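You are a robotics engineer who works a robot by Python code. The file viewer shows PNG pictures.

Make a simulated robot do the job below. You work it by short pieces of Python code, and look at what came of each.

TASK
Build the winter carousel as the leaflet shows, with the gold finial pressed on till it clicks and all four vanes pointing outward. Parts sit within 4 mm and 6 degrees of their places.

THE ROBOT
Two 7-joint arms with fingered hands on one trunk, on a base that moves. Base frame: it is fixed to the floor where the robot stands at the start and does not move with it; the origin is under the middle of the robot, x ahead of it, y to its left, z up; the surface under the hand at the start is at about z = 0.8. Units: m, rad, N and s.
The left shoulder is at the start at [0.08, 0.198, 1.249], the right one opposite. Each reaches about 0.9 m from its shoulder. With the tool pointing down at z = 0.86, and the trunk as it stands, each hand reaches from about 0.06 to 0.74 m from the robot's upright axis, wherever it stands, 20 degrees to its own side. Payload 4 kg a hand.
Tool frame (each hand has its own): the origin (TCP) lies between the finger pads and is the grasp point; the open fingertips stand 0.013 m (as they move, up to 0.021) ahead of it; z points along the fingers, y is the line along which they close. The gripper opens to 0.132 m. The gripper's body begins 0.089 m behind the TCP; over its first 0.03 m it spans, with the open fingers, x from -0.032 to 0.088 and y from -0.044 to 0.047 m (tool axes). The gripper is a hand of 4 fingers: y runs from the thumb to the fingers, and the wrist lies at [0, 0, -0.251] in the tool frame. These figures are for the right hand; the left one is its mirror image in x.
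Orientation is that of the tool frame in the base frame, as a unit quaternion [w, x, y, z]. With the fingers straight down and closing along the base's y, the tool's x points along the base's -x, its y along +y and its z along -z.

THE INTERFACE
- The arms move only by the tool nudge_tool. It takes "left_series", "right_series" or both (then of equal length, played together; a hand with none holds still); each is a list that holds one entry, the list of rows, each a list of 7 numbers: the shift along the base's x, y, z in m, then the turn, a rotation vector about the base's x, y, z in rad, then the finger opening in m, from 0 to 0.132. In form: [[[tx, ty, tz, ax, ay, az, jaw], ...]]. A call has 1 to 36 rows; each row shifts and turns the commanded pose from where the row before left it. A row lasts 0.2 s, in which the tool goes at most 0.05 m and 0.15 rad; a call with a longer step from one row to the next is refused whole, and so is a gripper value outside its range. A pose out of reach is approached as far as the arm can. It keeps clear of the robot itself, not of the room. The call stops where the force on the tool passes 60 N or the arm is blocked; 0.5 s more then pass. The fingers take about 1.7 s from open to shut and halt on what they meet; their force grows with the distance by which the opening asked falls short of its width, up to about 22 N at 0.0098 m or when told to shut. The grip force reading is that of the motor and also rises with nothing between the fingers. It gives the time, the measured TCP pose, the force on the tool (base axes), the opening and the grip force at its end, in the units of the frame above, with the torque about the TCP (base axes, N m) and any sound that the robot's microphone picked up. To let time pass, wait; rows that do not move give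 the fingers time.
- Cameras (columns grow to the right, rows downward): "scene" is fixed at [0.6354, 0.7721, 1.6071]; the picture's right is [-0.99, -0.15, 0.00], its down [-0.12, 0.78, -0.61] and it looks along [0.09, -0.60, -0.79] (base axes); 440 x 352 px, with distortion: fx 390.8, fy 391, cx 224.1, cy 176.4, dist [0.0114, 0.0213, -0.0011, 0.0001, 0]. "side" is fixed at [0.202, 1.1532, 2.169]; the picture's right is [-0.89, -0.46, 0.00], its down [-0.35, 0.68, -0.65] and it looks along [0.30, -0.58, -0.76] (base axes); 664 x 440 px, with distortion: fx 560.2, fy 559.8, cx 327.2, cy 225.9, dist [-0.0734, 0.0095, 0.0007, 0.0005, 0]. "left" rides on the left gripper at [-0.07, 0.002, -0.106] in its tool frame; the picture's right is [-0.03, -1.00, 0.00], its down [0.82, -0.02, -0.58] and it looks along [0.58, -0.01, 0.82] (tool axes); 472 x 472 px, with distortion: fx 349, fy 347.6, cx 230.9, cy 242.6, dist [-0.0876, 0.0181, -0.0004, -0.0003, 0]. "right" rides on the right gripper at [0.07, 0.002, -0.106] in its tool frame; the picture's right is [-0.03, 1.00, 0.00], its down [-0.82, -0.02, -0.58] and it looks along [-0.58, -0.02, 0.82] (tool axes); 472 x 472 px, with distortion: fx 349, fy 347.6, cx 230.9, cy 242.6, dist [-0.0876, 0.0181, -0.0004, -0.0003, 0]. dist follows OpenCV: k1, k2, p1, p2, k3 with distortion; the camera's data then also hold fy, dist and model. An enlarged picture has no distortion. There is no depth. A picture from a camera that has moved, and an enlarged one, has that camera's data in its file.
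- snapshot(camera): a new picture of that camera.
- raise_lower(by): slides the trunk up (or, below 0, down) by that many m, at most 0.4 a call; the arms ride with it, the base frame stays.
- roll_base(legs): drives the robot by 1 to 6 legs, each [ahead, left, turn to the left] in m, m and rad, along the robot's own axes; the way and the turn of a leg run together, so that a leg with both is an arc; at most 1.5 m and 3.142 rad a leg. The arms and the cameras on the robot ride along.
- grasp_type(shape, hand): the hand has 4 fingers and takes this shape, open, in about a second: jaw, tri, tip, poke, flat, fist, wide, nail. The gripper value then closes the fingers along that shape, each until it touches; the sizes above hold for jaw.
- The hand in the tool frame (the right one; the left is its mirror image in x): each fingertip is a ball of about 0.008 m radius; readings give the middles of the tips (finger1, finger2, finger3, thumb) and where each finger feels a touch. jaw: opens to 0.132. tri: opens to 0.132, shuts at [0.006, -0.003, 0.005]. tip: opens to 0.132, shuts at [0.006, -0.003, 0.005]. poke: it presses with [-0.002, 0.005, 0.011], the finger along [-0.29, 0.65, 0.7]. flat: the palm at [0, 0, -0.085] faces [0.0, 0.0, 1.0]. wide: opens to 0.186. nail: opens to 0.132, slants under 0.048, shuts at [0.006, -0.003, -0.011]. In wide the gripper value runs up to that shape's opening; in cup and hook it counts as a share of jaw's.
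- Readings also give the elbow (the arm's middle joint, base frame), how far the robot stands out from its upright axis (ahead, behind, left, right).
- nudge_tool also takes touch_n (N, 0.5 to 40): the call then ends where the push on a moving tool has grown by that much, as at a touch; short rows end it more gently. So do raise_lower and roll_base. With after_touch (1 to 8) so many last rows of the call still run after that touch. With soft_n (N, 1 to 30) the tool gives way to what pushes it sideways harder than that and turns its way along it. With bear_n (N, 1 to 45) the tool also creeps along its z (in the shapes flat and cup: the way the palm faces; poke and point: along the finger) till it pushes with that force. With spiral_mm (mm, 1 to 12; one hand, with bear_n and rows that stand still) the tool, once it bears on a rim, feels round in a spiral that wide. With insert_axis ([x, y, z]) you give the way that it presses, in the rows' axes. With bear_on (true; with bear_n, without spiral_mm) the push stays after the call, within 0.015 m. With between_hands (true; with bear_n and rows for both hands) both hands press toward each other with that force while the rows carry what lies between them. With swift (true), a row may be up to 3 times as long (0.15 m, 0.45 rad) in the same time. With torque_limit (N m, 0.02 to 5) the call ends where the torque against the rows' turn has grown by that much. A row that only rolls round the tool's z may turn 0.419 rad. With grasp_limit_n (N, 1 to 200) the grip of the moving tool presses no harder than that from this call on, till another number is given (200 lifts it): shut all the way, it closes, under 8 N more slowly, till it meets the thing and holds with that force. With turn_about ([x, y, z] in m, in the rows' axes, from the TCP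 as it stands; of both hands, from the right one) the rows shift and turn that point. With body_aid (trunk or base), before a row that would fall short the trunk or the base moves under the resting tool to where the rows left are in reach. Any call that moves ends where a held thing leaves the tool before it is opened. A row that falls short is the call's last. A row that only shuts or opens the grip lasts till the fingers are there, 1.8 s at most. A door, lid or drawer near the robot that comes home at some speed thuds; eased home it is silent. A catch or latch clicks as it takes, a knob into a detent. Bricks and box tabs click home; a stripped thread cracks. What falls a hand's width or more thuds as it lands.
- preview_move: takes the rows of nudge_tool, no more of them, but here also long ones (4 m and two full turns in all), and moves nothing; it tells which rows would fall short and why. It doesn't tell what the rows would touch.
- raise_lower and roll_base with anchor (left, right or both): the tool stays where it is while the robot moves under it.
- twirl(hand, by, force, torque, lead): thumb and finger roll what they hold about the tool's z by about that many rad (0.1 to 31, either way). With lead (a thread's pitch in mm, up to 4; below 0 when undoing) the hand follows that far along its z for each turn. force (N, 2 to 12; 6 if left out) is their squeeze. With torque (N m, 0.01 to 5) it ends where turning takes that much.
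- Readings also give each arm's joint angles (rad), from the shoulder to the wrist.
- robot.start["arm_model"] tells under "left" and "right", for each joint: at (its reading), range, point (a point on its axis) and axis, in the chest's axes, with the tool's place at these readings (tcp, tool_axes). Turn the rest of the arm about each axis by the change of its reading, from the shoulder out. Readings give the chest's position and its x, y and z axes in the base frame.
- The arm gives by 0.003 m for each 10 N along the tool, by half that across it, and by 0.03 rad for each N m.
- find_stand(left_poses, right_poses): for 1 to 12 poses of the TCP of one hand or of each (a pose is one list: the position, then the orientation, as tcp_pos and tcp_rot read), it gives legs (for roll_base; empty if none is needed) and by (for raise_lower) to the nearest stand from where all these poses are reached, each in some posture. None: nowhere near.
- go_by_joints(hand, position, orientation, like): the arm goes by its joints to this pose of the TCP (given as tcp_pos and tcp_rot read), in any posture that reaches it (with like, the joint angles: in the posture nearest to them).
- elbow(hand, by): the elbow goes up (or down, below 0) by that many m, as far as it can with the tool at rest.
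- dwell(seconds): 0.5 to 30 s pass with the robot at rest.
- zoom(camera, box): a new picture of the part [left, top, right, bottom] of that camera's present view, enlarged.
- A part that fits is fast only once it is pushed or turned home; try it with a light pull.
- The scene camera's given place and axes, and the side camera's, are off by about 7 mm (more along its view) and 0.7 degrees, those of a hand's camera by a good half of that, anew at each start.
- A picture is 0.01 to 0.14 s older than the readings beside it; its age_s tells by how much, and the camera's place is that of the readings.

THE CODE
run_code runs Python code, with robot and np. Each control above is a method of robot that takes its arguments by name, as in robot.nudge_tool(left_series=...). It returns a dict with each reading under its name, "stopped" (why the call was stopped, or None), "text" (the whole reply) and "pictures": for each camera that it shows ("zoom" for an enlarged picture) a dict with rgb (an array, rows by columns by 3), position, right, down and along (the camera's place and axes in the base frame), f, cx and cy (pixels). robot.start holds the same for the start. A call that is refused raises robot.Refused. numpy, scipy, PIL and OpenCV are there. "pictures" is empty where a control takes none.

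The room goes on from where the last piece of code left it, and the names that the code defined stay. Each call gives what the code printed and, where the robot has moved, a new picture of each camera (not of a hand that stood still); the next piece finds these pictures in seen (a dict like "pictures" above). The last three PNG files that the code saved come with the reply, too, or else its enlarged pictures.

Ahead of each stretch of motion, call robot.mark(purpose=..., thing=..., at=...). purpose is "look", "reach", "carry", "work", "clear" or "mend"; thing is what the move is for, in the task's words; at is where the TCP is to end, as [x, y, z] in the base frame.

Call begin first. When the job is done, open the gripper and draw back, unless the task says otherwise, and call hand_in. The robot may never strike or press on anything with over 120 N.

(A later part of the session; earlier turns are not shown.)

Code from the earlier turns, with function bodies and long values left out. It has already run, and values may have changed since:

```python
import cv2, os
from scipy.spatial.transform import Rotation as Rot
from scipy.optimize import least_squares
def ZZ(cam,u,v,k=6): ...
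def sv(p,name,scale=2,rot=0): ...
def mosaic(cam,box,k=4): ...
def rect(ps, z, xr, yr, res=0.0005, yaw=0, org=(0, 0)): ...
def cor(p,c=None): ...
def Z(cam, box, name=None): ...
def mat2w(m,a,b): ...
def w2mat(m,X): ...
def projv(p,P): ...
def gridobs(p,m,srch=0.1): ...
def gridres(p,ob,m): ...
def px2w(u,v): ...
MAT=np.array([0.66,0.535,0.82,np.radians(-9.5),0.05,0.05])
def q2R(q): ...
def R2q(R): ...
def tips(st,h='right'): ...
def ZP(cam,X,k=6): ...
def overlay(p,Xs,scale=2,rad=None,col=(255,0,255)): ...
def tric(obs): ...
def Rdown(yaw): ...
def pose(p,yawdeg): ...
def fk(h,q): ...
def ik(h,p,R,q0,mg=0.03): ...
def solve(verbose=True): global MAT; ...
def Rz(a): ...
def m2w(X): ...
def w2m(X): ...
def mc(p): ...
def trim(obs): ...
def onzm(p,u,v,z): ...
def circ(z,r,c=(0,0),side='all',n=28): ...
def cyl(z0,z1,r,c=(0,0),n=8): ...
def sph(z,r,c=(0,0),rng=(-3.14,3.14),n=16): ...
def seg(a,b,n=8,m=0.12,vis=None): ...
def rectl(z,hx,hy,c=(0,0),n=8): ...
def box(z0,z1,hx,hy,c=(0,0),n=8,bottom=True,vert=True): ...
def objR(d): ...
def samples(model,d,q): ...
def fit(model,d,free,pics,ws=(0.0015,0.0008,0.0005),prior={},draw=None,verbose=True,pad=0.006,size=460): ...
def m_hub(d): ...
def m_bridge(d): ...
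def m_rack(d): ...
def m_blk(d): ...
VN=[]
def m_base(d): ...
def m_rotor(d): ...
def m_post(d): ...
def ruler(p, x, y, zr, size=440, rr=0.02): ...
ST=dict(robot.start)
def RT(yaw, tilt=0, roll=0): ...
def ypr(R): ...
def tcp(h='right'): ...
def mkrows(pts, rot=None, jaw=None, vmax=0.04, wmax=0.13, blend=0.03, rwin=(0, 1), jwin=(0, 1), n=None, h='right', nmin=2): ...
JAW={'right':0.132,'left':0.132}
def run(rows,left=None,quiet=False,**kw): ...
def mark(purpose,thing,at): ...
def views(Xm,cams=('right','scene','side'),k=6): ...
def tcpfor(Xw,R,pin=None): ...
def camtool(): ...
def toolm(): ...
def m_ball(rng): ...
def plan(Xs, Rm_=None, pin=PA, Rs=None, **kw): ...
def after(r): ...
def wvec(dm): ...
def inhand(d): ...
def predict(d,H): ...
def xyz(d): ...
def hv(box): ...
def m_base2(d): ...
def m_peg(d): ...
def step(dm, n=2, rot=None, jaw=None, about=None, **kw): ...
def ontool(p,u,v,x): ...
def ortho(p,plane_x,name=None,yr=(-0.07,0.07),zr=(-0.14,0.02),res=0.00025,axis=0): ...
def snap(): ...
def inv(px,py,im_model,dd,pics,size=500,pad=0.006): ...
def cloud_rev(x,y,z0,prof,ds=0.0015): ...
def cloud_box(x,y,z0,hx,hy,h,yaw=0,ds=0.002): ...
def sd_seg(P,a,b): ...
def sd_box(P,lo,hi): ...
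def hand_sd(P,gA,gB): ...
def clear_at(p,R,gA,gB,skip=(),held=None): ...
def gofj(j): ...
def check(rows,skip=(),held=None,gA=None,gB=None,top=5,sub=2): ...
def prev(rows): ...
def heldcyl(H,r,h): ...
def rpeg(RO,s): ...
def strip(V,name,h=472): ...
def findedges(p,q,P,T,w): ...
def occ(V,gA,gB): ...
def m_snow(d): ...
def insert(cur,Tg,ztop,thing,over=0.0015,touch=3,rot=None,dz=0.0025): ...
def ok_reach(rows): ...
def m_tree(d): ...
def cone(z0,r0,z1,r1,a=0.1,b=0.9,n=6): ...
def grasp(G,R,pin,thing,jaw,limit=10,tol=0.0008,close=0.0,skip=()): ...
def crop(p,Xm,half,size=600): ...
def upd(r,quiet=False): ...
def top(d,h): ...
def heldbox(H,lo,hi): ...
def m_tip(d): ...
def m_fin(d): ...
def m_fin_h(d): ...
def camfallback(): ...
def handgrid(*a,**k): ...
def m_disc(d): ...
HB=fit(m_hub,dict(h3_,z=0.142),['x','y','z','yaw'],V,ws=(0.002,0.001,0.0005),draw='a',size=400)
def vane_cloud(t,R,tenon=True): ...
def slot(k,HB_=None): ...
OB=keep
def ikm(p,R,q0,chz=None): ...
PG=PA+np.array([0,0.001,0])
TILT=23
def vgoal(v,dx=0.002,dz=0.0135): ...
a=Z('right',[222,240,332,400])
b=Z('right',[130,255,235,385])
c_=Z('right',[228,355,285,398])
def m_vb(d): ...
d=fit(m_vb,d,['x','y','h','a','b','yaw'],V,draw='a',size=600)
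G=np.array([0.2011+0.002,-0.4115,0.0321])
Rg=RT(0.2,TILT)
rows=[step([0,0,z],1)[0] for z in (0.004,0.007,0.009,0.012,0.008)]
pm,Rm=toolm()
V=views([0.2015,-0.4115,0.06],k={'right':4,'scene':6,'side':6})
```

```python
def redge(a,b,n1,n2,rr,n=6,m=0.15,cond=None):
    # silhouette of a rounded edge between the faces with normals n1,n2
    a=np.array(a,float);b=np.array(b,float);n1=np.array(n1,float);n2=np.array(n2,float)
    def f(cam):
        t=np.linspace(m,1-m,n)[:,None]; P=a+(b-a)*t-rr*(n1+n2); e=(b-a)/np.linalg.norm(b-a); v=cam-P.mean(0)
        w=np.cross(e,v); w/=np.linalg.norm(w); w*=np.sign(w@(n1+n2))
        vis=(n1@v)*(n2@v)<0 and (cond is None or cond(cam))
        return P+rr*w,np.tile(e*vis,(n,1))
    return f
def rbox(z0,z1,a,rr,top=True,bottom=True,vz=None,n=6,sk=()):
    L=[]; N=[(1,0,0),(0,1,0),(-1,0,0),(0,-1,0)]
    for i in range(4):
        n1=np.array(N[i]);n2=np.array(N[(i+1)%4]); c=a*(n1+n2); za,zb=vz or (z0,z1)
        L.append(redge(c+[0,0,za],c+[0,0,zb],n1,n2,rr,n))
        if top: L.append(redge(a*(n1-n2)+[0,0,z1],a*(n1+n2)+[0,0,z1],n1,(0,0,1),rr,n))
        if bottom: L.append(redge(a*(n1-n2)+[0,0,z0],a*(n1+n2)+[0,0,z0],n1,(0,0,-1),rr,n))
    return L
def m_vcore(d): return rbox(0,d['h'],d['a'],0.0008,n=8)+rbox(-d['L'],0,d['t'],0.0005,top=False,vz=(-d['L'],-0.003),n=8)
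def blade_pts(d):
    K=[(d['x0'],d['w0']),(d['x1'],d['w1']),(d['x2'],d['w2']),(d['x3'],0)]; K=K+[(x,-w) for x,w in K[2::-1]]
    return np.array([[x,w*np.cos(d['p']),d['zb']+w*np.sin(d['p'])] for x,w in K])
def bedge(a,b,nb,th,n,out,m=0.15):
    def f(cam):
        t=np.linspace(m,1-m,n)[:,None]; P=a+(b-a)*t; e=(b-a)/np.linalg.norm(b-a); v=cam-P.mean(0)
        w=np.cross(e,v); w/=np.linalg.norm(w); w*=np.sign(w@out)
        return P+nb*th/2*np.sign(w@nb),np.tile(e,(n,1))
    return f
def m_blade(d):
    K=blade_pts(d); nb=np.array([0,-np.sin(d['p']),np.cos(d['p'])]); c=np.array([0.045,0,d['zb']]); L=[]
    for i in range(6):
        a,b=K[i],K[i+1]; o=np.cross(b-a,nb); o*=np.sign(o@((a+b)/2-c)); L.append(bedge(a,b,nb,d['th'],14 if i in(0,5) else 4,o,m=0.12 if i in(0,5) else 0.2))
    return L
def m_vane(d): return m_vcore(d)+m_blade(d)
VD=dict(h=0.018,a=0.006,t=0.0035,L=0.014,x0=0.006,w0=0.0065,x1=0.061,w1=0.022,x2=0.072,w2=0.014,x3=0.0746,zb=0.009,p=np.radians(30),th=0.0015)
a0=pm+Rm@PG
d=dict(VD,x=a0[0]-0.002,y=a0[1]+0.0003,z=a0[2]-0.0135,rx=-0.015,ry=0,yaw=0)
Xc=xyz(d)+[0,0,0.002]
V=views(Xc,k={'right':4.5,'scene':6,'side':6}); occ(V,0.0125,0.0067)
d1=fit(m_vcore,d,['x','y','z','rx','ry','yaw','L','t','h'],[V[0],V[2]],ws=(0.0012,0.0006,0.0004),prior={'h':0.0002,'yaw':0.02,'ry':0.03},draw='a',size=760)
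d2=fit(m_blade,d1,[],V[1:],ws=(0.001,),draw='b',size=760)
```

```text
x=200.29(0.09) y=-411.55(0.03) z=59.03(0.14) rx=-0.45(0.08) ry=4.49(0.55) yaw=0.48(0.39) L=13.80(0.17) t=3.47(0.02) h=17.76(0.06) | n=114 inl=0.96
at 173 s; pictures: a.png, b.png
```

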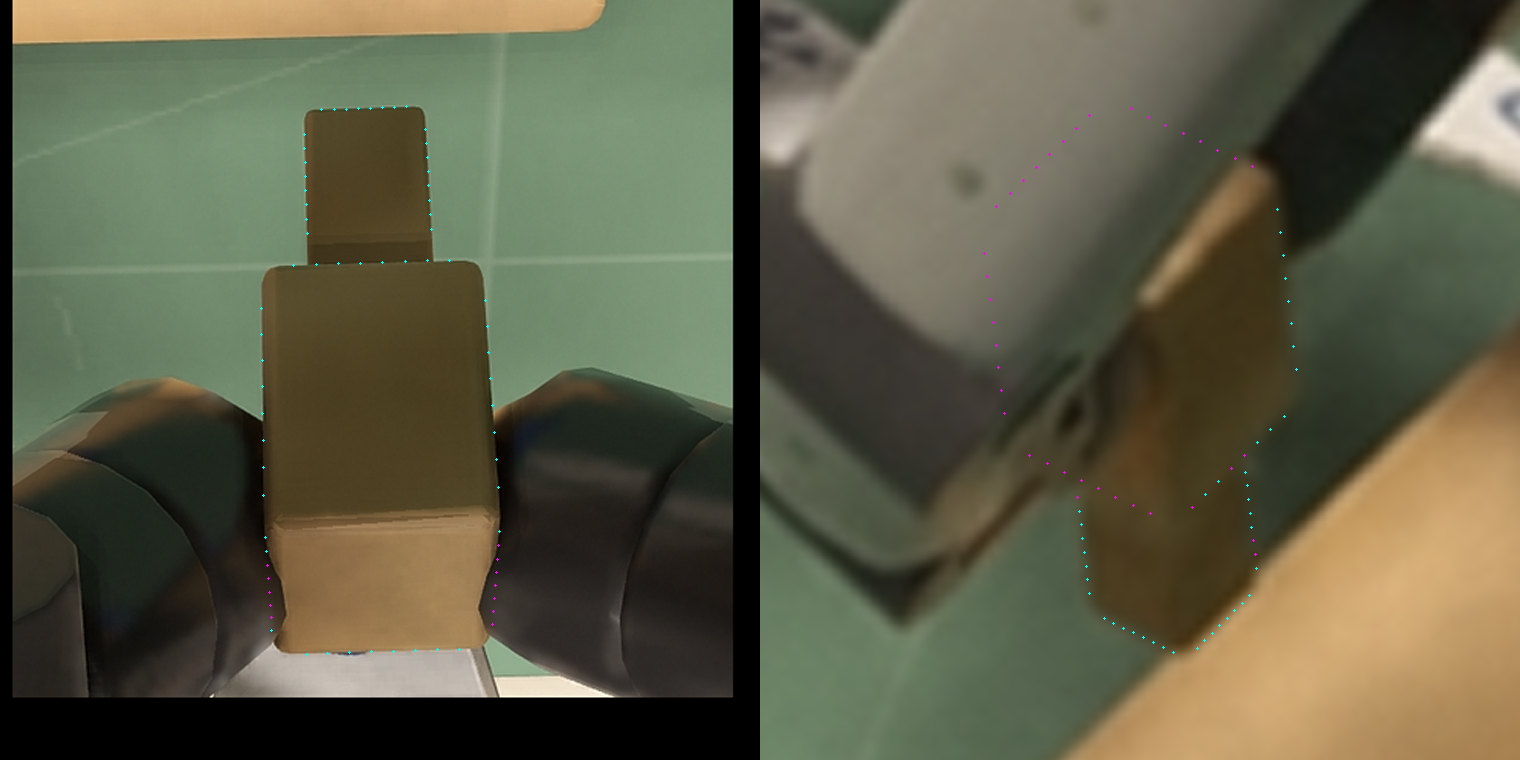

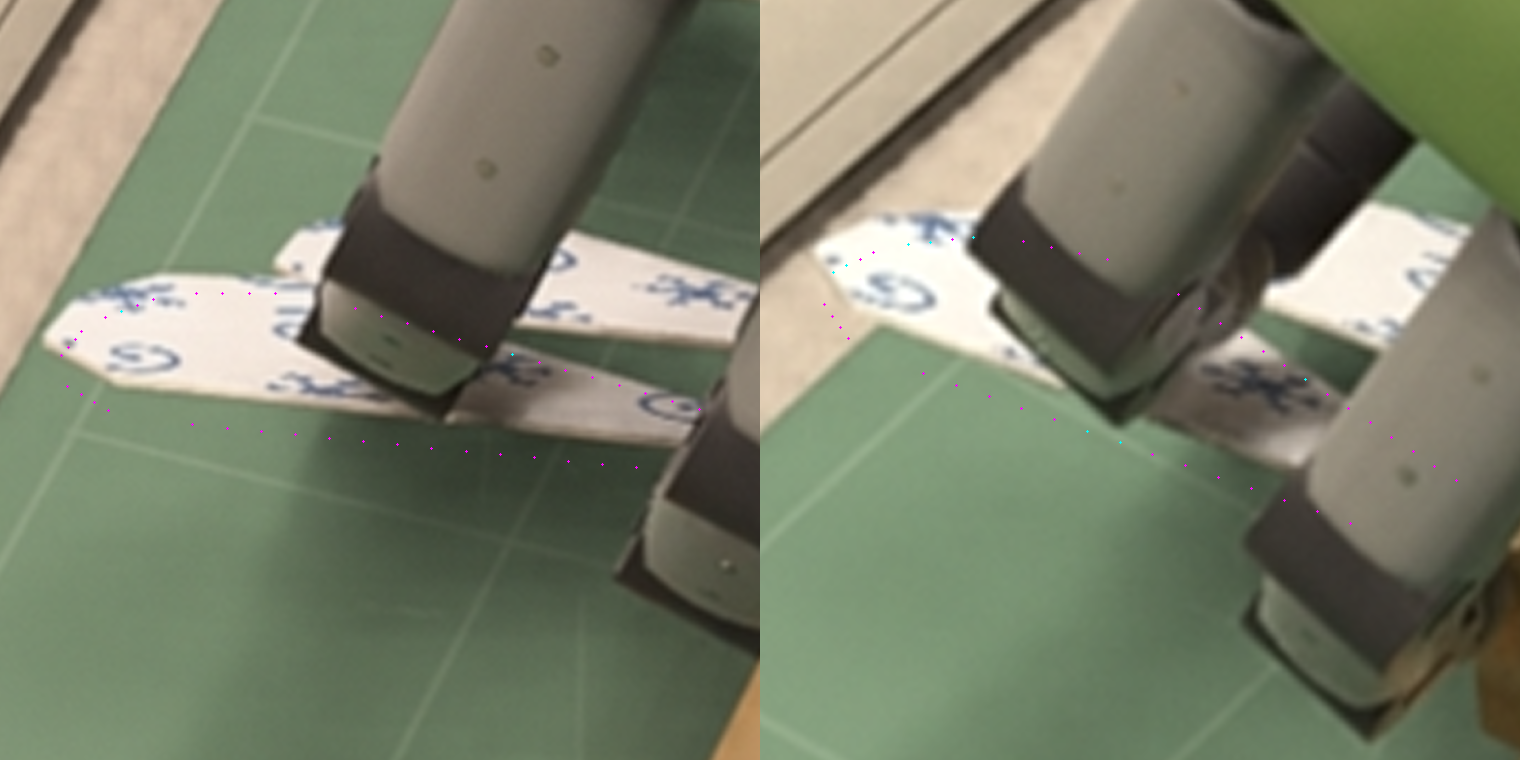

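```python
Vh=views([0.2003,-0.4115,0.018],k={'right':6,'scene':6,'side':6}); occ(Vh,0.0125,0.0067)
def m_hole(d): return rectl(0,d['s'],d['s'],n=6)
hl=fit(m_hole,dict(x=0.2003,y=-0.4115,z=0.0182,yaw=0,s=0.00385),['x','y','z','s'],Vh,ws=(0.001,0.0005),draw='a',size=500)
V1=views([0.2015,-0.4635,0.027],k={'right':6,'scene':6,'side':6}); occ(V1,0.0125,0.0067)
e1=fit(lambda d:rbox(0,d['h'],d['a'],0.0008,n=8),dict(VD,x=0.2007,y=-0.4635,z=0.0185,rx=0,ry=0.05,yaw=0),['x','y','z','rx','ry','yaw'],V1,ws=(0.001,0.0006,0.0004),draw='b',size=500)
Vb=[hv([0,90,190,280])]+V[1:]; occ(Vb,0.0125,0.0067)
e2=fit(m_blade,dict(e1,zb=0.012),[],Vb,ws=(0.001,),draw='c',size=620)
```

```text
x=200.32(0.07) y=-411.49(0.02) z=18.08(0.10) s=3.87(0.02) | n=76 inl=1.00
x=201.10(0.09) y=-463.72(0.06) z=18.28(0.11) rx=-0.86(0.27) ry=2.49(0.36) yaw=-0.80(0.40) | n=122 inl=0.96
at 173 s; pictures: a.png, b.png, c.png
```

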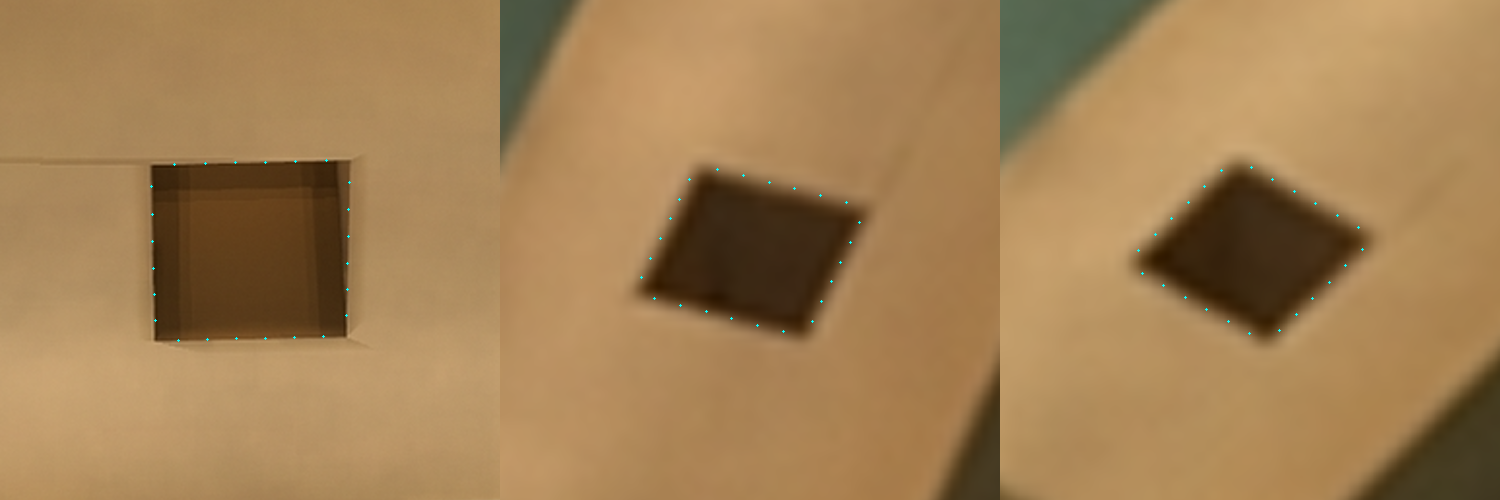

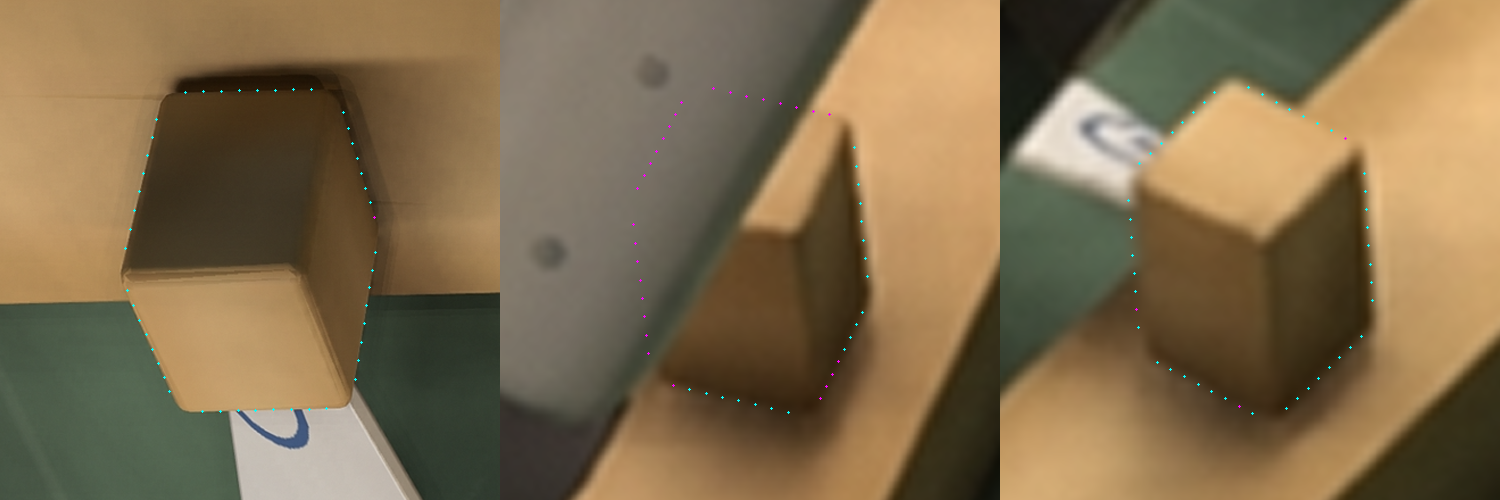

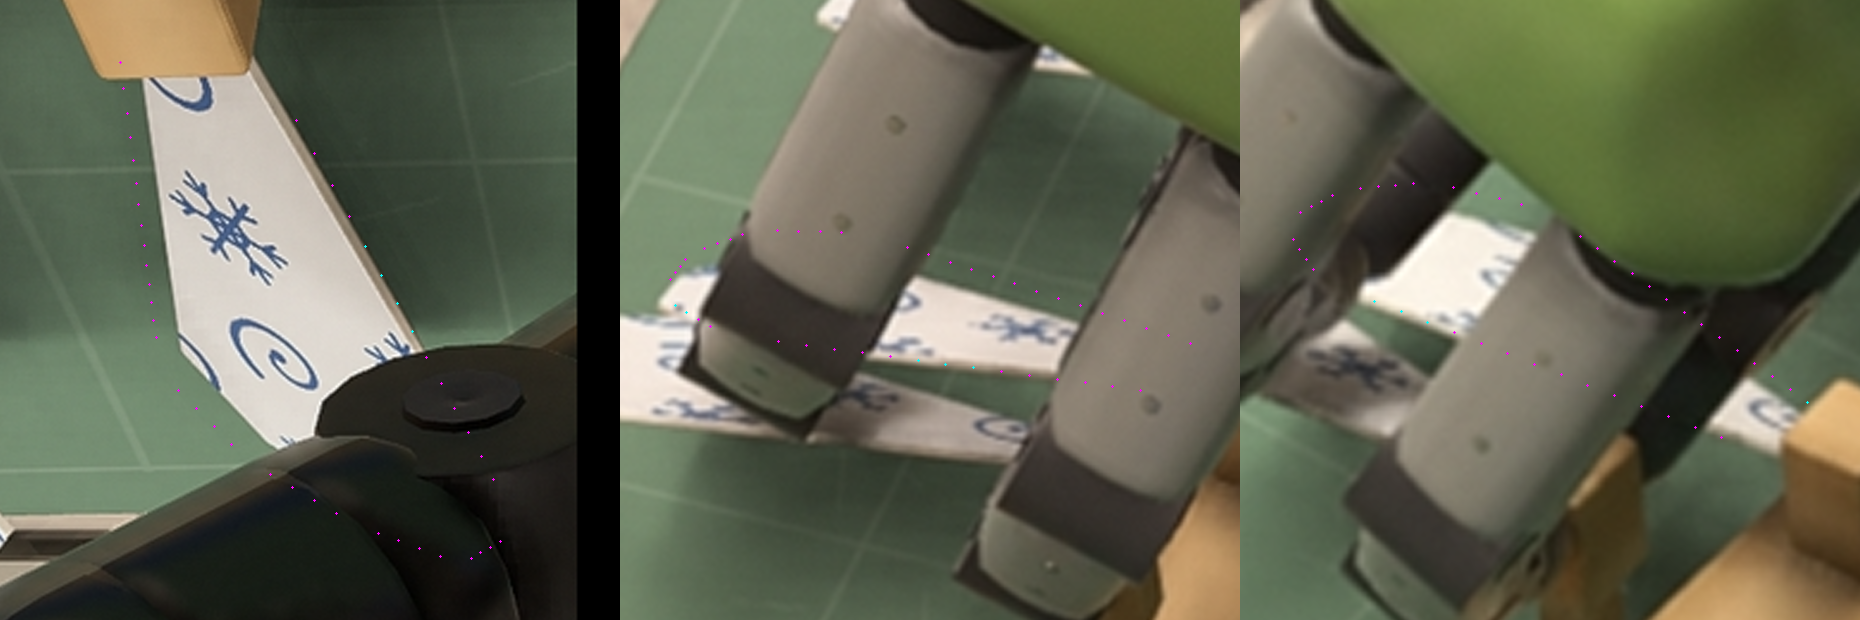

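```python
def jfit(sets,shared,sfree,ws=(0.002,0.001,0.0006),sprior={}):
    # sets: list of (model,d,free,pics,prior)
    ds=[dict(s[1],**shared) for s in sets]; sh=dict(shared); d0=[dict(d) for d in ds]; Q=[[mc(p) for p in s[3]] for s in sets]
    ang=('yaw','rx','ry','p')
    for w in ws:
        E=[[findedges(p,q,*samples(s[0],d,q),w) for p,q in zip(s[3],qs)] for s,d,qs in zip(sets,ds,Q)]
        keys=[(None,k) for k in sfree]+[(i,k) for i,s in enumerate(sets) for k in s[2]]
        def un(x):
            dd=[dict(d) for d in ds]
            for (i,k),v in zip(keys,x):
                for j in(range(len(dd)) if i is None else [i]): dd[j][k]=float(v)
            return dd
        def f(x):
            dd=un(x); r=[]
            for s,d,qs,Es in zip(sets,dd,Q,E):
                for q,(e,nv,ok,ppm) in zip(qs,Es):
                    P,T=samples(s[0],d,q); r.append((((projv(q,P)-e)*nv).sum(1)/np.maximum(ppm*0.0001,0.6))[ok])
            r.append([(v-(shared[k] if i is None else d0[i][k]))/((sprior if i is None else sets[i][4]).get(k,0.1 if k in ang else 0.003)) for (i,k),v in zip(keys,x)])
            return np.concatenate(r)
        r=least_squares(f,[ds[i or 0][k] for i,k in keys],loss='cauchy',f_scale=max(1,w/0.0006),x_scale=[0.01 if k in ang else 0.001 for i,k in keys]); ds=un(r.x)
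    sd=np.sqrt(np.abs(np.diag(np.linalg.pinv(r.jac.T@r.jac))))
    print(' '.join('%s%s=%.2f(%.2f)'%('' if i is None else '#%d'%i,k,*(np.array([v,s])*(57.296 if k in ang else 1000))) for (i,k),v,s in zip(keys,r.x,sd)),'inl %.2f'%np.mean(abs(r.fun)<2))
    return ds
Vt=hv([190,110,290,260]); Vheld=[Vt]+V[1:]; occ(Vheld,0.0125,0.0067)
sh=dict(VD,w0=0.005,w1=0.0195,w2=0.012,zb=0.0115,x3=0.075)
ds=jfit([(m_vane,dict(d1,ry=0.06),['x','y','z','rx','ry','yaw'],Vheld,{}),(m_vane,e1,['x','y','z','rx','ry','yaw'],[Vb[0],V1[0]],{'x':0.0001,'y':0.0001,'z':0.0001,'rx':0.004,'ry':0.005,'yaw':0.007})],sh,['w0','x1','w1','x2','w2','x3','zb','p','th','L','h'],sprior={'th':0.0004,'h':0.0001,'L':0.0003})
_=fit(m_vane,ds[0],[],Vheld,ws=(0.0006,),draw='a',size=640); _=fit(m_vane,ds[1],[],Vb,ws=(0.0006,),draw='b',size=640)
```

```text
w0=5.20(0.15) x1=61.52(0.67) w1=21.93(0.26) x2=72.84(0.52) w2=13.80(0.85) x3=75.49(0.40) zb=11.01(0.15) p=32.91(0.62) th=1.45(0.30) L=14.08(0.07) h=17.68(0.05) #0x=200.23(0.06) #0y=-411.58(0.02) #0z=59.21(0.08) #0rx=-0.49(0.11) #0ry=3.56(0.15) #0yaw=0.23(0.09) #1x=201.10(0.08) #1y=-463.76(0.05) #1z=18.04(0.13) #1rx=0.12(0.14) #1ry=4.91(0.18) #1yaw=-0.33(0.12) inl 0.93
at 173 s; pictures: a.png, b.png
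```

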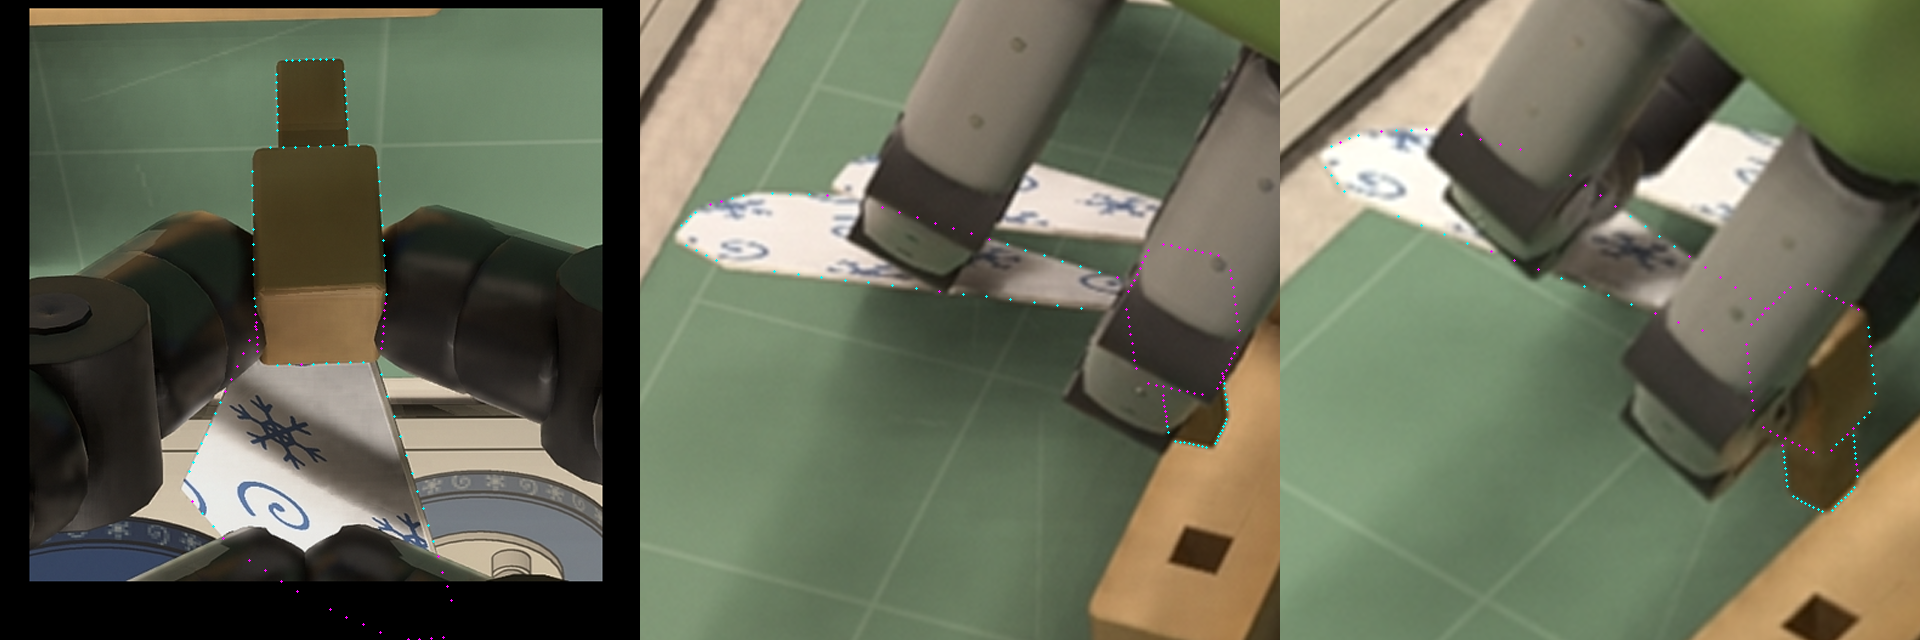

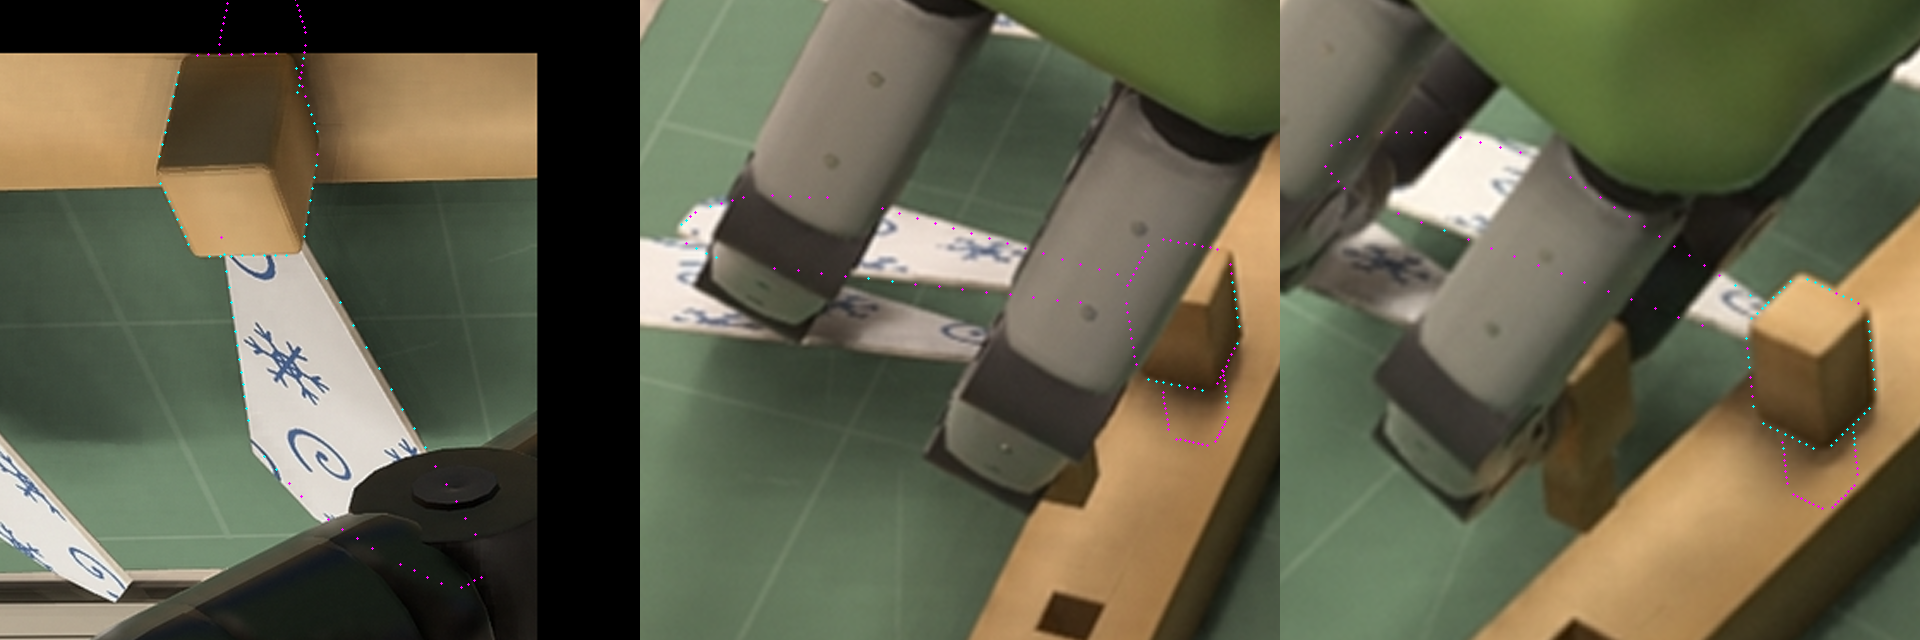

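```python
VD=dict(VD,w0=0.0052,x1=0.0615,w1=0.0219,x2=0.0728,w2=0.0138,x3=0.0755,zb=0.0106,p=np.radians(32.5),th=0.0015,L=0.014,h=0.0178)
dv=fit(m_vane,dict(ds[0],**VD),['x','y','z','rx','ry','yaw'],Vheld,ws=(0.0008,0.0005))
HV=inhand(dv); print(HV[0]*1000, (Rm@PG+pm-xyz(dv))@objR(dv)*1000)
Vf=views(xyz(HB)+[0,0,0.016],cams=('scene','side'))
hb=fit(m_hub,HB,['x','y','yaw'],Vf,ws=(0.001,0.0006),draw='a',size=600)
def vcloud(d,tenon=True):
    P=[cloud_box(0,0,0,.006,.006,.018,ds=0.001)]
    if tenon: P.append(cloud_box(0,0,-0.014,.0035,.0035,.014,ds=0.001))
    for x in np.arange(6,75.5,1.5):
        w=np.interp(x,[6,61.5,72.8,75.5],[5.2,21.9,13.8,0]); s=np.linspace(-w,w,int(2*w/1.5)+2)
        for o in(-0.75,0.75): P.append(np.c_[np.full(len(s),x),s*np.cos(VD['p'])-o*np.sin(VD['p']),10.6+s*np.sin(VD['p'])+o*np.cos(VD['p'])]/1000)
    return np.vstack(P)@objR(d).T+xyz(d)
def heldvane(H):
    Rb=Rot.from_euler('x',VD['p']).as_matrix()
    def f(P):
        Q=(P-H[0])@H[1]; Bq=(Q-[0,0,VD['zb']])@Rb
        w=np.interp(Bq[:,0],[0.006,0.0615,0.0755],[0.0052,0.022,0.012])
        bl=np.linalg.norm(np.maximum(np.c_[abs(Bq[:,0]-0.04075)-0.03475,abs(Bq[:,1])-w,abs(Bq[:,2])-0.00075],0),axis=1)
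        return np.minimum.reduce([sd_box(Q,(-.006,-.006,0),(.006,.006,.018)),sd_box(Q,(-.0035,-.0035,-.014),(.0035,.0035,0)),bl])
    return f
OB.pop('vane0',None)
def vrot(a,lean=1.5): return Rz(a)@Rot.from_euler('y',np.radians(lean)).as_matrix()
S,a=slot(2,hb); Rv=vrot(a); Rt=Rv@HV[1].T; print(S,ypr(Rt))
u=np.array([np.cos(a),np.sin(a),0]); Hov=S+u*0.0025+[0,0,0.0185]
v0=xyz(dv)
Xs=[v0+[-0.005,0.01,0.07],np.array([0.14,-0.28,0.215]),np.array([0.075,-0.15,0.205]),Hov+u*0.035+[0,0,0.008],Hov]
Rmid=RT(90,12)
rows,end=plan(Xs,[Rmid,Rt],pin=HV[0],Rs=[RT(15,21),Rmid,RT(160,22),Rt,Rt],blend=[0.05,0.08,0.04,0.02],rwin=(0.05,0.86),wmax=0.14)
check(rows,held=heldvane(HV),gA=0.0125,gB=0.0067,top=8); print(robot.preview_move(right_series=[rows[:36]])['text'])
```

```text
x=200.16(0.05) y=-411.59(0.02) z=59.25(0.05) rx=-0.22(0.07) ry=3.18(0.07) yaw=0.26(0.05) | n=219 inl=0.92
[25.2708  1.1565 16.3384] [ 1.5794 -0.7174 12.7654]
x=128.36(0.03) y=-89.57(0.02) yaw=1.13(0.09) | n=181 inl=0.97
[ 0.1114 -0.0899  0.158 ] [-179.06   24.72    0.14]
rows 44 clearance: [('fin-held', np.float64(3.2), 44), ('hub-held', np.float64(4.4), 44), ('fin-A', np.float64(5.4), 44), ('rotor-held', np.float64(11.9), 44), ('rotor-A', np.float64(19.9), 44), ('vane1-held', np.float64(22.0), 1), ('hub-A', np.float64(23.5), 44), ('rack-held', np.float64(26.7), 1)]
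right hand would fall short: row 28, 31 (row 28: joint 3, 6 at its end (1 is at the shoulder); short by 0.014 m and 0.14 rad; the last pose is in reach with the trunk moved by 0.05 m; with body_aid the robot looks for a place from which the rows are in reach)
right fingertips at the last pose, as now bent (base frame): [[0.713, 0.416, 1.014], [0.683, 0.429, 1.03], [0.685, 0.438, 1.03], [0.717, 0.438, 1.013]]
at 173 s; pictures: scene, side, a.png
```

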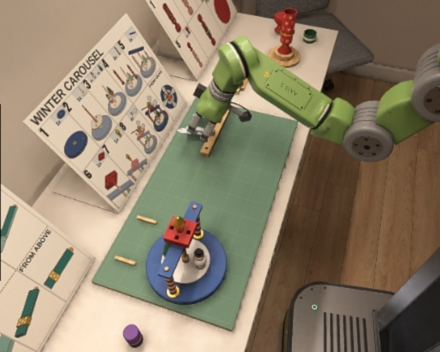

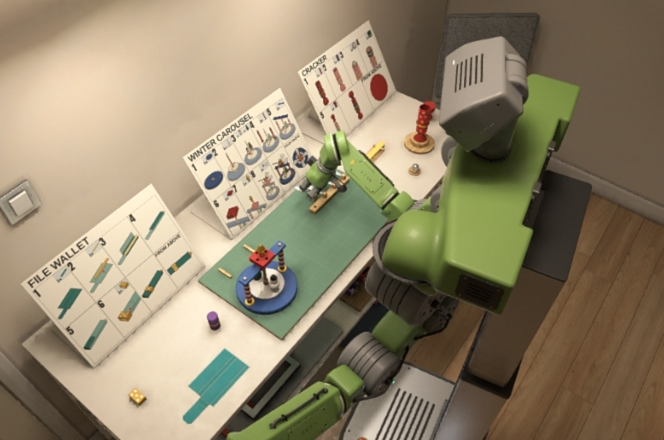

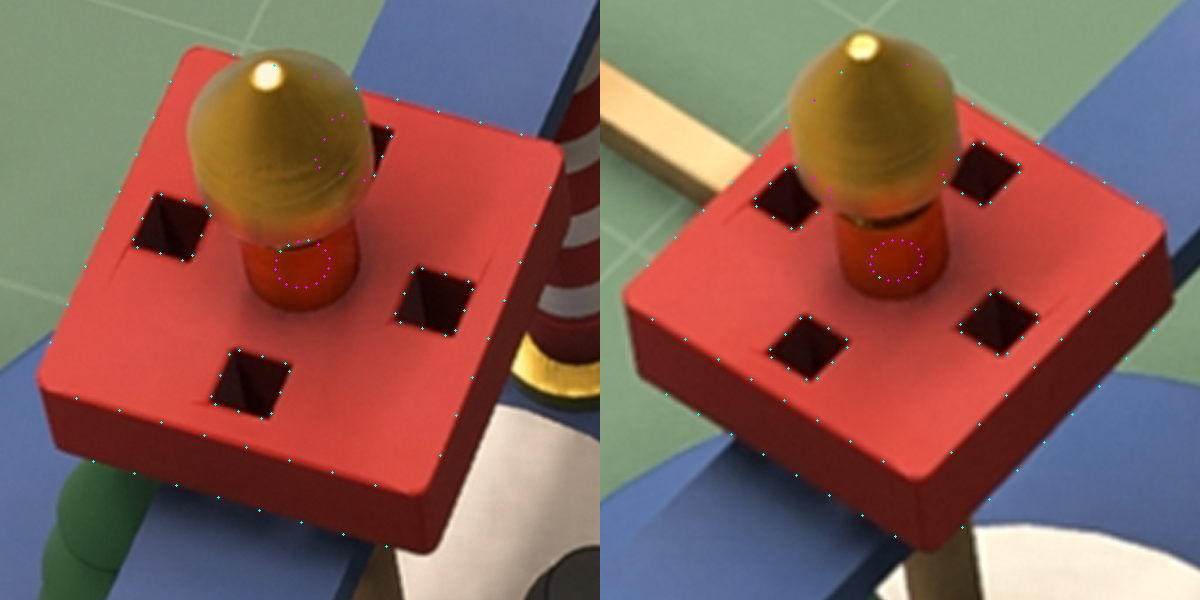

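```python
def merge(rows,n=36):
    rows=np.array(rows); out=[]
    for idx in np.array_split(np.arange(len(rows)),min(n,len(rows))):
        R=Rot.identity()
        for i in idx: R=Rot.from_rotvec(rows[i,3:6])*R
        out.append([*rows[idx,:3].sum(0),*R.as_rotvec(),rows[idx[-1],6]])
    return out
def pv(rows):
    t=robot.preview_move(right_series=[merge(rows)])['text'].split('\n')[0]; print(len(rows),t[:230]); return t.startswith('every row')
am=robot.start['arm_model']['right']; print([np.round(j['range'],2) for j in am['joints']] if 'joints' in am else am)
for tm in (0,-10):
  for rw in((0.05,0.86),(0.25,0.95),(0.0,0.6)):
    for xm in (0.075,0.10):
        Xs=[v0+[-0.005,0.01,0.07],np.array([0.15,-0.28,0.205]),np.array([xm,-0.16,0.195]),Hov+u*0.03+[0,0,0.006],Hov]
        rots=[RT(70,tm),RT(140,5),Rt]
        rows,end=plan(Xs,rots,pin=HV[0],Rs=[RT(15,21),RT(90,tm),RT(150,12),Rt,Rt],blend=[0.05,0.08,0.04,0.02],rwin=rw,wmax=0.145)
        print(tm,rw,xm,end=' '); pv(rows)
```

```text
{'at': [-0.37856, 0.86254, 0.6168, 0.5791, 1.86401, 2.84209, 0.67178], 'range': [[-1.8675, 1.8675], [-1.15192, 2.16421], [-0.45379, 1.65806], [0.03491, 2.56563], [-2.86234, 2.86234], [-2.86234, 2.86234], [-3.00197, 3.00197]], 'point': [[0.076, -0.1995, 0.1001], [0.0763, -0.1994, 0.0001], [0.1951, -0.1521, -0.1088], [0.3535, -0.0891, -0.0877], [0.4493, -0.051, -0.0734], [0.6193, 0.0166, 0.0244], [0.6197, 0.0168, -0.0456]], 'axis': [[0.003, 0.0015, -1.0], [0.3696, -0.9292, -0.0003], [0.3696, -0.9292, -0.0003], [0.3696, -0.9292, -0.0003], [0.8195, 0.3258, 0.4714], [0.6805, 0.5401, -0.4952], [0.0052, 0.0025, -1.0]], 'slides': [False, False, False, False, False, False, False], 'tcp': [0.6207, 0.0173, -0.2269], 'tool_axes': [[-1.0, 0.0003, -0.0052], [0.0002, 1.0, 0.0025], [0.0052, 0.0025,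 -1.0]]}
0 (0.05, 0.86) 0.075 44 right hand would fall short: row 24, 25, 26, 27, 28 (row 24: joint 3, 4, 6 at its end (1 is at the shoulder); short by 0.014 m and 0.087 rad; another posture of the arm reaches the last pose; with body_aid the robot looks for a pl
0 (0.05, 0.86) 0.1 44 right hand would fall short: row 24, 25, 26, 27, 28 (row 24: joint 4, 6 at its end (1 is at the shoulder); short by 0.012 m and 0.087 rad; another posture of the arm reaches the last pose; with body_aid the robot looks for a place
0 (0.25, 0.95) 0.075 51 every row is in reach
0 (0.25, 0.95) 0.1 51 every row is in reach
0 (0.0, 0.6) 0.075 60 right hand would fall short: row 16, 17, 18, 19, 20, 21, 22, 23, 24, 25 (row 16: joint 4, 6 at its end (1 is at the shoulder); short by 0.009 m and 0.105 rad; another posture of the arm reaches the last pose; with body_aid the rob
0 (0.0, 0.6) 0.1 60 right hand would fall short: row 16, 17, 18, 19, 20, 21, 22, 23, 24, 25 (row 16: joint 4, 6 at its end (1 is at the shoulder); short by 0.007 m and 0.087 rad; another posture of the arm reaches the last pose; with body_aid the rob
-10 (0.05, 0.86) 0.075 45 right hand would fall short: row 24, 25, 26, 27, 28 (row 24: joint 4, 6 at its end (1 is at the shoulder); short by 0.012 m and 0.087 rad; another posture of the arm reaches the last pose; with body_aid the robot looks for a place
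-10 (0.05, 0.86) 0.1 45 right hand would fall short: row 24, 25, 26, 27 (row 24: joint 4, 6 at its end (1 is at the shoulder); short by 0.012 m and 0.087 rad; another posture of the arm reaches the last pose; with body_aid the robot looks for a place fro
-10 (0.25, 0.95) 0.075 53 every row is in reach
-10 (0.25, 0.95) 0.1 53 every row is in reach
-10 (0.0, 0.6) 0.075 61 right hand would fall short: row 17, 18, 19, 20, 21, 22, 23, 24, 25 (row 17: joint 4, 6 at its end (1 is at the shoulder); short by 0.019 m and 0.157 rad; another posture of the arm reaches the last pose; with body_aid the robot l
-10 (0.0, 0.6) 0.1 61 right hand would fall short: row 17, 18, 19, 20, 21, 22, 23, 24, 25 (row 17: joint 4, 6 at its end (1 is at the shoulder); short by 0.019 m and 0.157 rad; another posture of the arm reaches the last pose; with body_aid the robot l
at 173 s; pictures: scene, side
```

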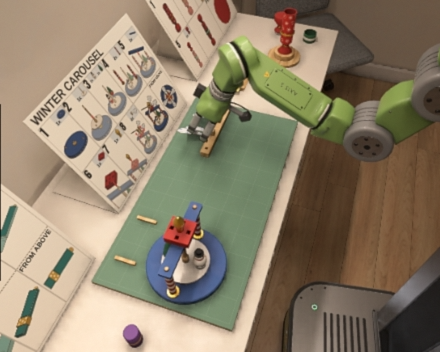

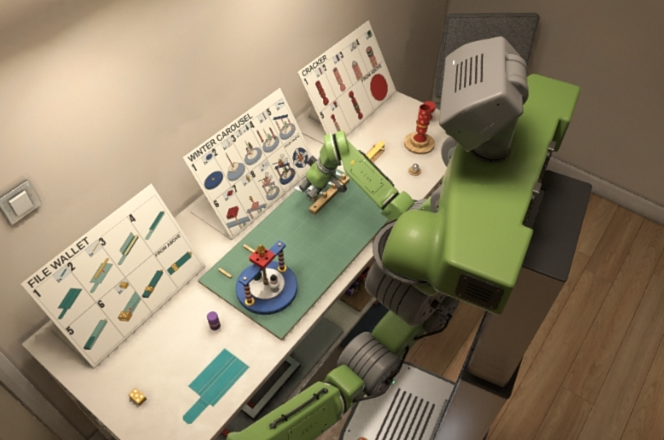

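```python
from scipy.interpolate import PchipInterpolator
def kplan(keys,pin,jaw=None,jwin=(0,1),vmax=0.042,wmax=0.14,ramp=(3,4),nmax=72):
    # keys: list of (place of the tool point pin, (yaw,tilt,roll) in degrees), mat frame; smooth path through them
    pm,Rm=toolm(); p,R=tcp(); W=Rz(MAT[3]); y0=np.array(Rot.from_matrix(Rm@np.diag([-1.,1,-1])).as_euler('ZYX',degrees=True))*[1,-1,1]
    y0[0]+=360*np.round((keys[0][1][0]-y0[0])/360)
    K=np.array([[*(pm+Rm@pin),*y0]]+[[*X,*a] for X,a in keys],float)
    dK=np.diff(K,axis=0); T=np.r_[0,np.cumsum(np.maximum(np.linalg.norm(dK[:,:3],axis=1)/vmax,np.radians(np.linalg.norm(dK[:,3:],axis=1))/wmax))]
    F=PchipInterpolator(T,K); tt=np.linspace(0,T[-1],400)
    def pose(k): Rr=RT(*k[3:]); return k[:3]-Rr@pin,Rr
    PP=[pose(k) for k in F(tt)]
    c=np.r_[0,np.cumsum([max(np.linalg.norm(b[0]-a[0])/vmax,np.linalg.norm(Rot.from_matrix(b[1]@a[1].T).as_rotvec())/wmax)+1e-9 for a,b in zip(PP,PP[1:])])]
    for N in range(2,nmax+1):
        v=np.minimum(1,np.minimum((np.arange(N)+0.7)/ramp[0],(N-np.arange(N)-0.4)/ramp[1]))
        if v.sum()>=c[-1]: break
    s=np.r_[0,np.cumsum(v)]/v.sum()*c[-1]; PP=[pose(k) for k in F(np.interp(s,c,tt))]
    j0=JAW['right']; j1=j0 if jaw is None else jaw; j=j0+(j1-j0)*np.clip((np.arange(1,N+1)/N-jwin[0])/(jwin[1]-jwin[0]),0,1)
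    rows=[[*(W@(b[0]-a[0])),*(W@Rot.from_matrix(b[1]@a[1].T).as_rotvec()),jj] for a,b,jj in zip(PP,PP[1:],j)]
    return [[float(x) for x in r] for r in rows],p+W@(PP[-1][0]-pm)
def yprn(R,near):
    a=np.array(Rot.from_matrix(R@np.diag([-1.,1,-1])).as_euler('ZYX',degrees=True))*[1,-1,1]; a[0]+=360*np.round((near-a[0])/360); return a
At=yprn(Rt,180); print(At)
for ym,tm in((50,8),(60,5),(70,5)):
    keys=[(v0+[-0.008,0.012,0.06],(4,21,0)),([0.150,-0.285,0.195],(ym-15,tm+4,0)),([0.10,-0.175,0.200],(ym+35,tm,0)),([0.072,-0.108,0.190],(150,14,0)),(Hov+u*0.022+[0,0,0.004],At-[3,1.5,0]),(Hov,At)]
    rows,end=kplan(keys,HV[0]); pv(rows); check(rows,held=heldvane(HV),gA=0.0125,gB=0.0067,top=8)
```

```text
[180.9448  24.7237   0.1358]
28 every row is in reach
rows 28 clearance: [('fin-held', np.float64(3.2), 28), ('hub-held', np.float64(4.4), 28), ('fin-A', np.float64(5.4), 28), ('rotor-held', np.float64(11.9), 28), ('rotor-A', np.float64(19.9), 28), ('hub-A', np.float64(23.5), 28), ('vane1-held', np.float64(26.0), 1), ('rack-held', np.float64(31.2), 1)]
28 every row is in reach
rows 28 clearance: [('fin-held', np.float64(3.2), 28), ('hub-held', np.float64(4.4), 28), ('fin-A', np.float64(5.4), 28), ('rotor-held', np.float64(11.9), 28), ('rotor-A', np.float64(19.9), 28), ('hub-A', np.float64(23.5), 28), ('vane1-held', np.float64(26.1), 1), ('rack-held', np.float64(31.2), 1)]
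28 every row is in reach
rows 28 clearance: [('fin-held', np.float64(3.2), 28), ('hub-held', np.float64(4.4), 28), ('fin-A', np.float64(5.4), 28), ('rotor-held', np.float64(11.9), 28), ('rotor-A', np.float64(19.9), 28), ('hub-A', np.float64(23.5), 28), ('vane1-held', np.float64(26.2), 1), ('rack-held', np.float64(31.2), 1)]
at 173 s; pictures: scene, side
```

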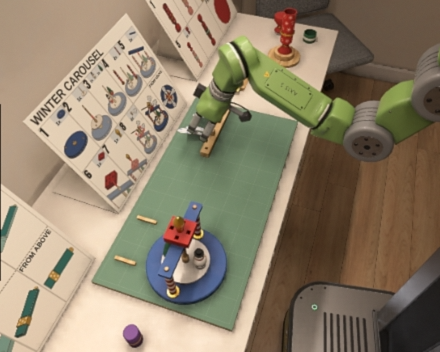

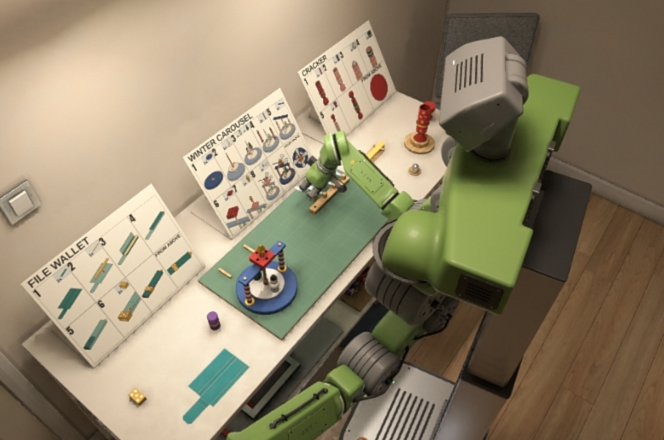

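```python
ym,tm=60,6
Hv1=Hov+u*0.006+[0,0,0.003]
keys=[(v0+[-0.008,0.012,0.06],(4,21,0)),([0.150,-0.285,0.195],(ym-15,tm+4,0)),([0.10,-0.175,0.200],(ym+35,tm,0)),([0.072,-0.108,0.191],(150,14,0)),(Hv1+u*0.018+[0,0,0.003],At-[3,1.5,0]),(Hv1,At)]
rows,end=kplan(keys,HV[0]); check(rows,held=heldvane(HV),gA=0.0125,gB=0.0067,top=4)
if pv(rows):
    mark('carry','first vane',end); r=run(rows)
    snap(); handgrid(add=False); dp=predict(dv,HV); print(xyz(dp)*1000,Hv1*1000,ST['right_joint angles'])
    V=views(xyz(dp)+u*0.01,k={'right':2.5,'scene':6,'side':6}); strip([V[0],crop(V[1],xyz(dp)+u*0.02,0.06),crop(V[2],xyz(dp)+u*0.02,0.06)],'a',620)
```

```text
rows 28 clearance: [('hub-held', np.float64(7.5), 28), ('fin-held', np.float64(9.1), 28), ('fin-A', np.float64(11.0), 28), ('rotor-held', np.float64(18.6), 28)]
28 every row is in reach
t=178.5 stopped: None | tcp [0.7308 0.4377 1.0171] ypr [170.71  25.22   0.55] F [0.2, 0.5, -0.4] w 0.0024 g 10.1 | right joints allow a turn about the tool's z of: [5.061, -0.873]
grid n 16 med 0.01 dc [ 1.4108  0.4101 -0.7416  0.0602  0.3186 -0.1575]
tool by grid - by reading (mm) [-0.8301 -0.7757  0.0904] ypr(mat) [-179.37   25.14    0.52]
[102.8392 -90.2047 179.4371] [102.8621 -90.0789 179.4892] [-0.41, 0.473, 1.171, 0.037, 2.152, 2.805, -2.168]
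at 179 s; pictures: scene, right, side, a.png
```

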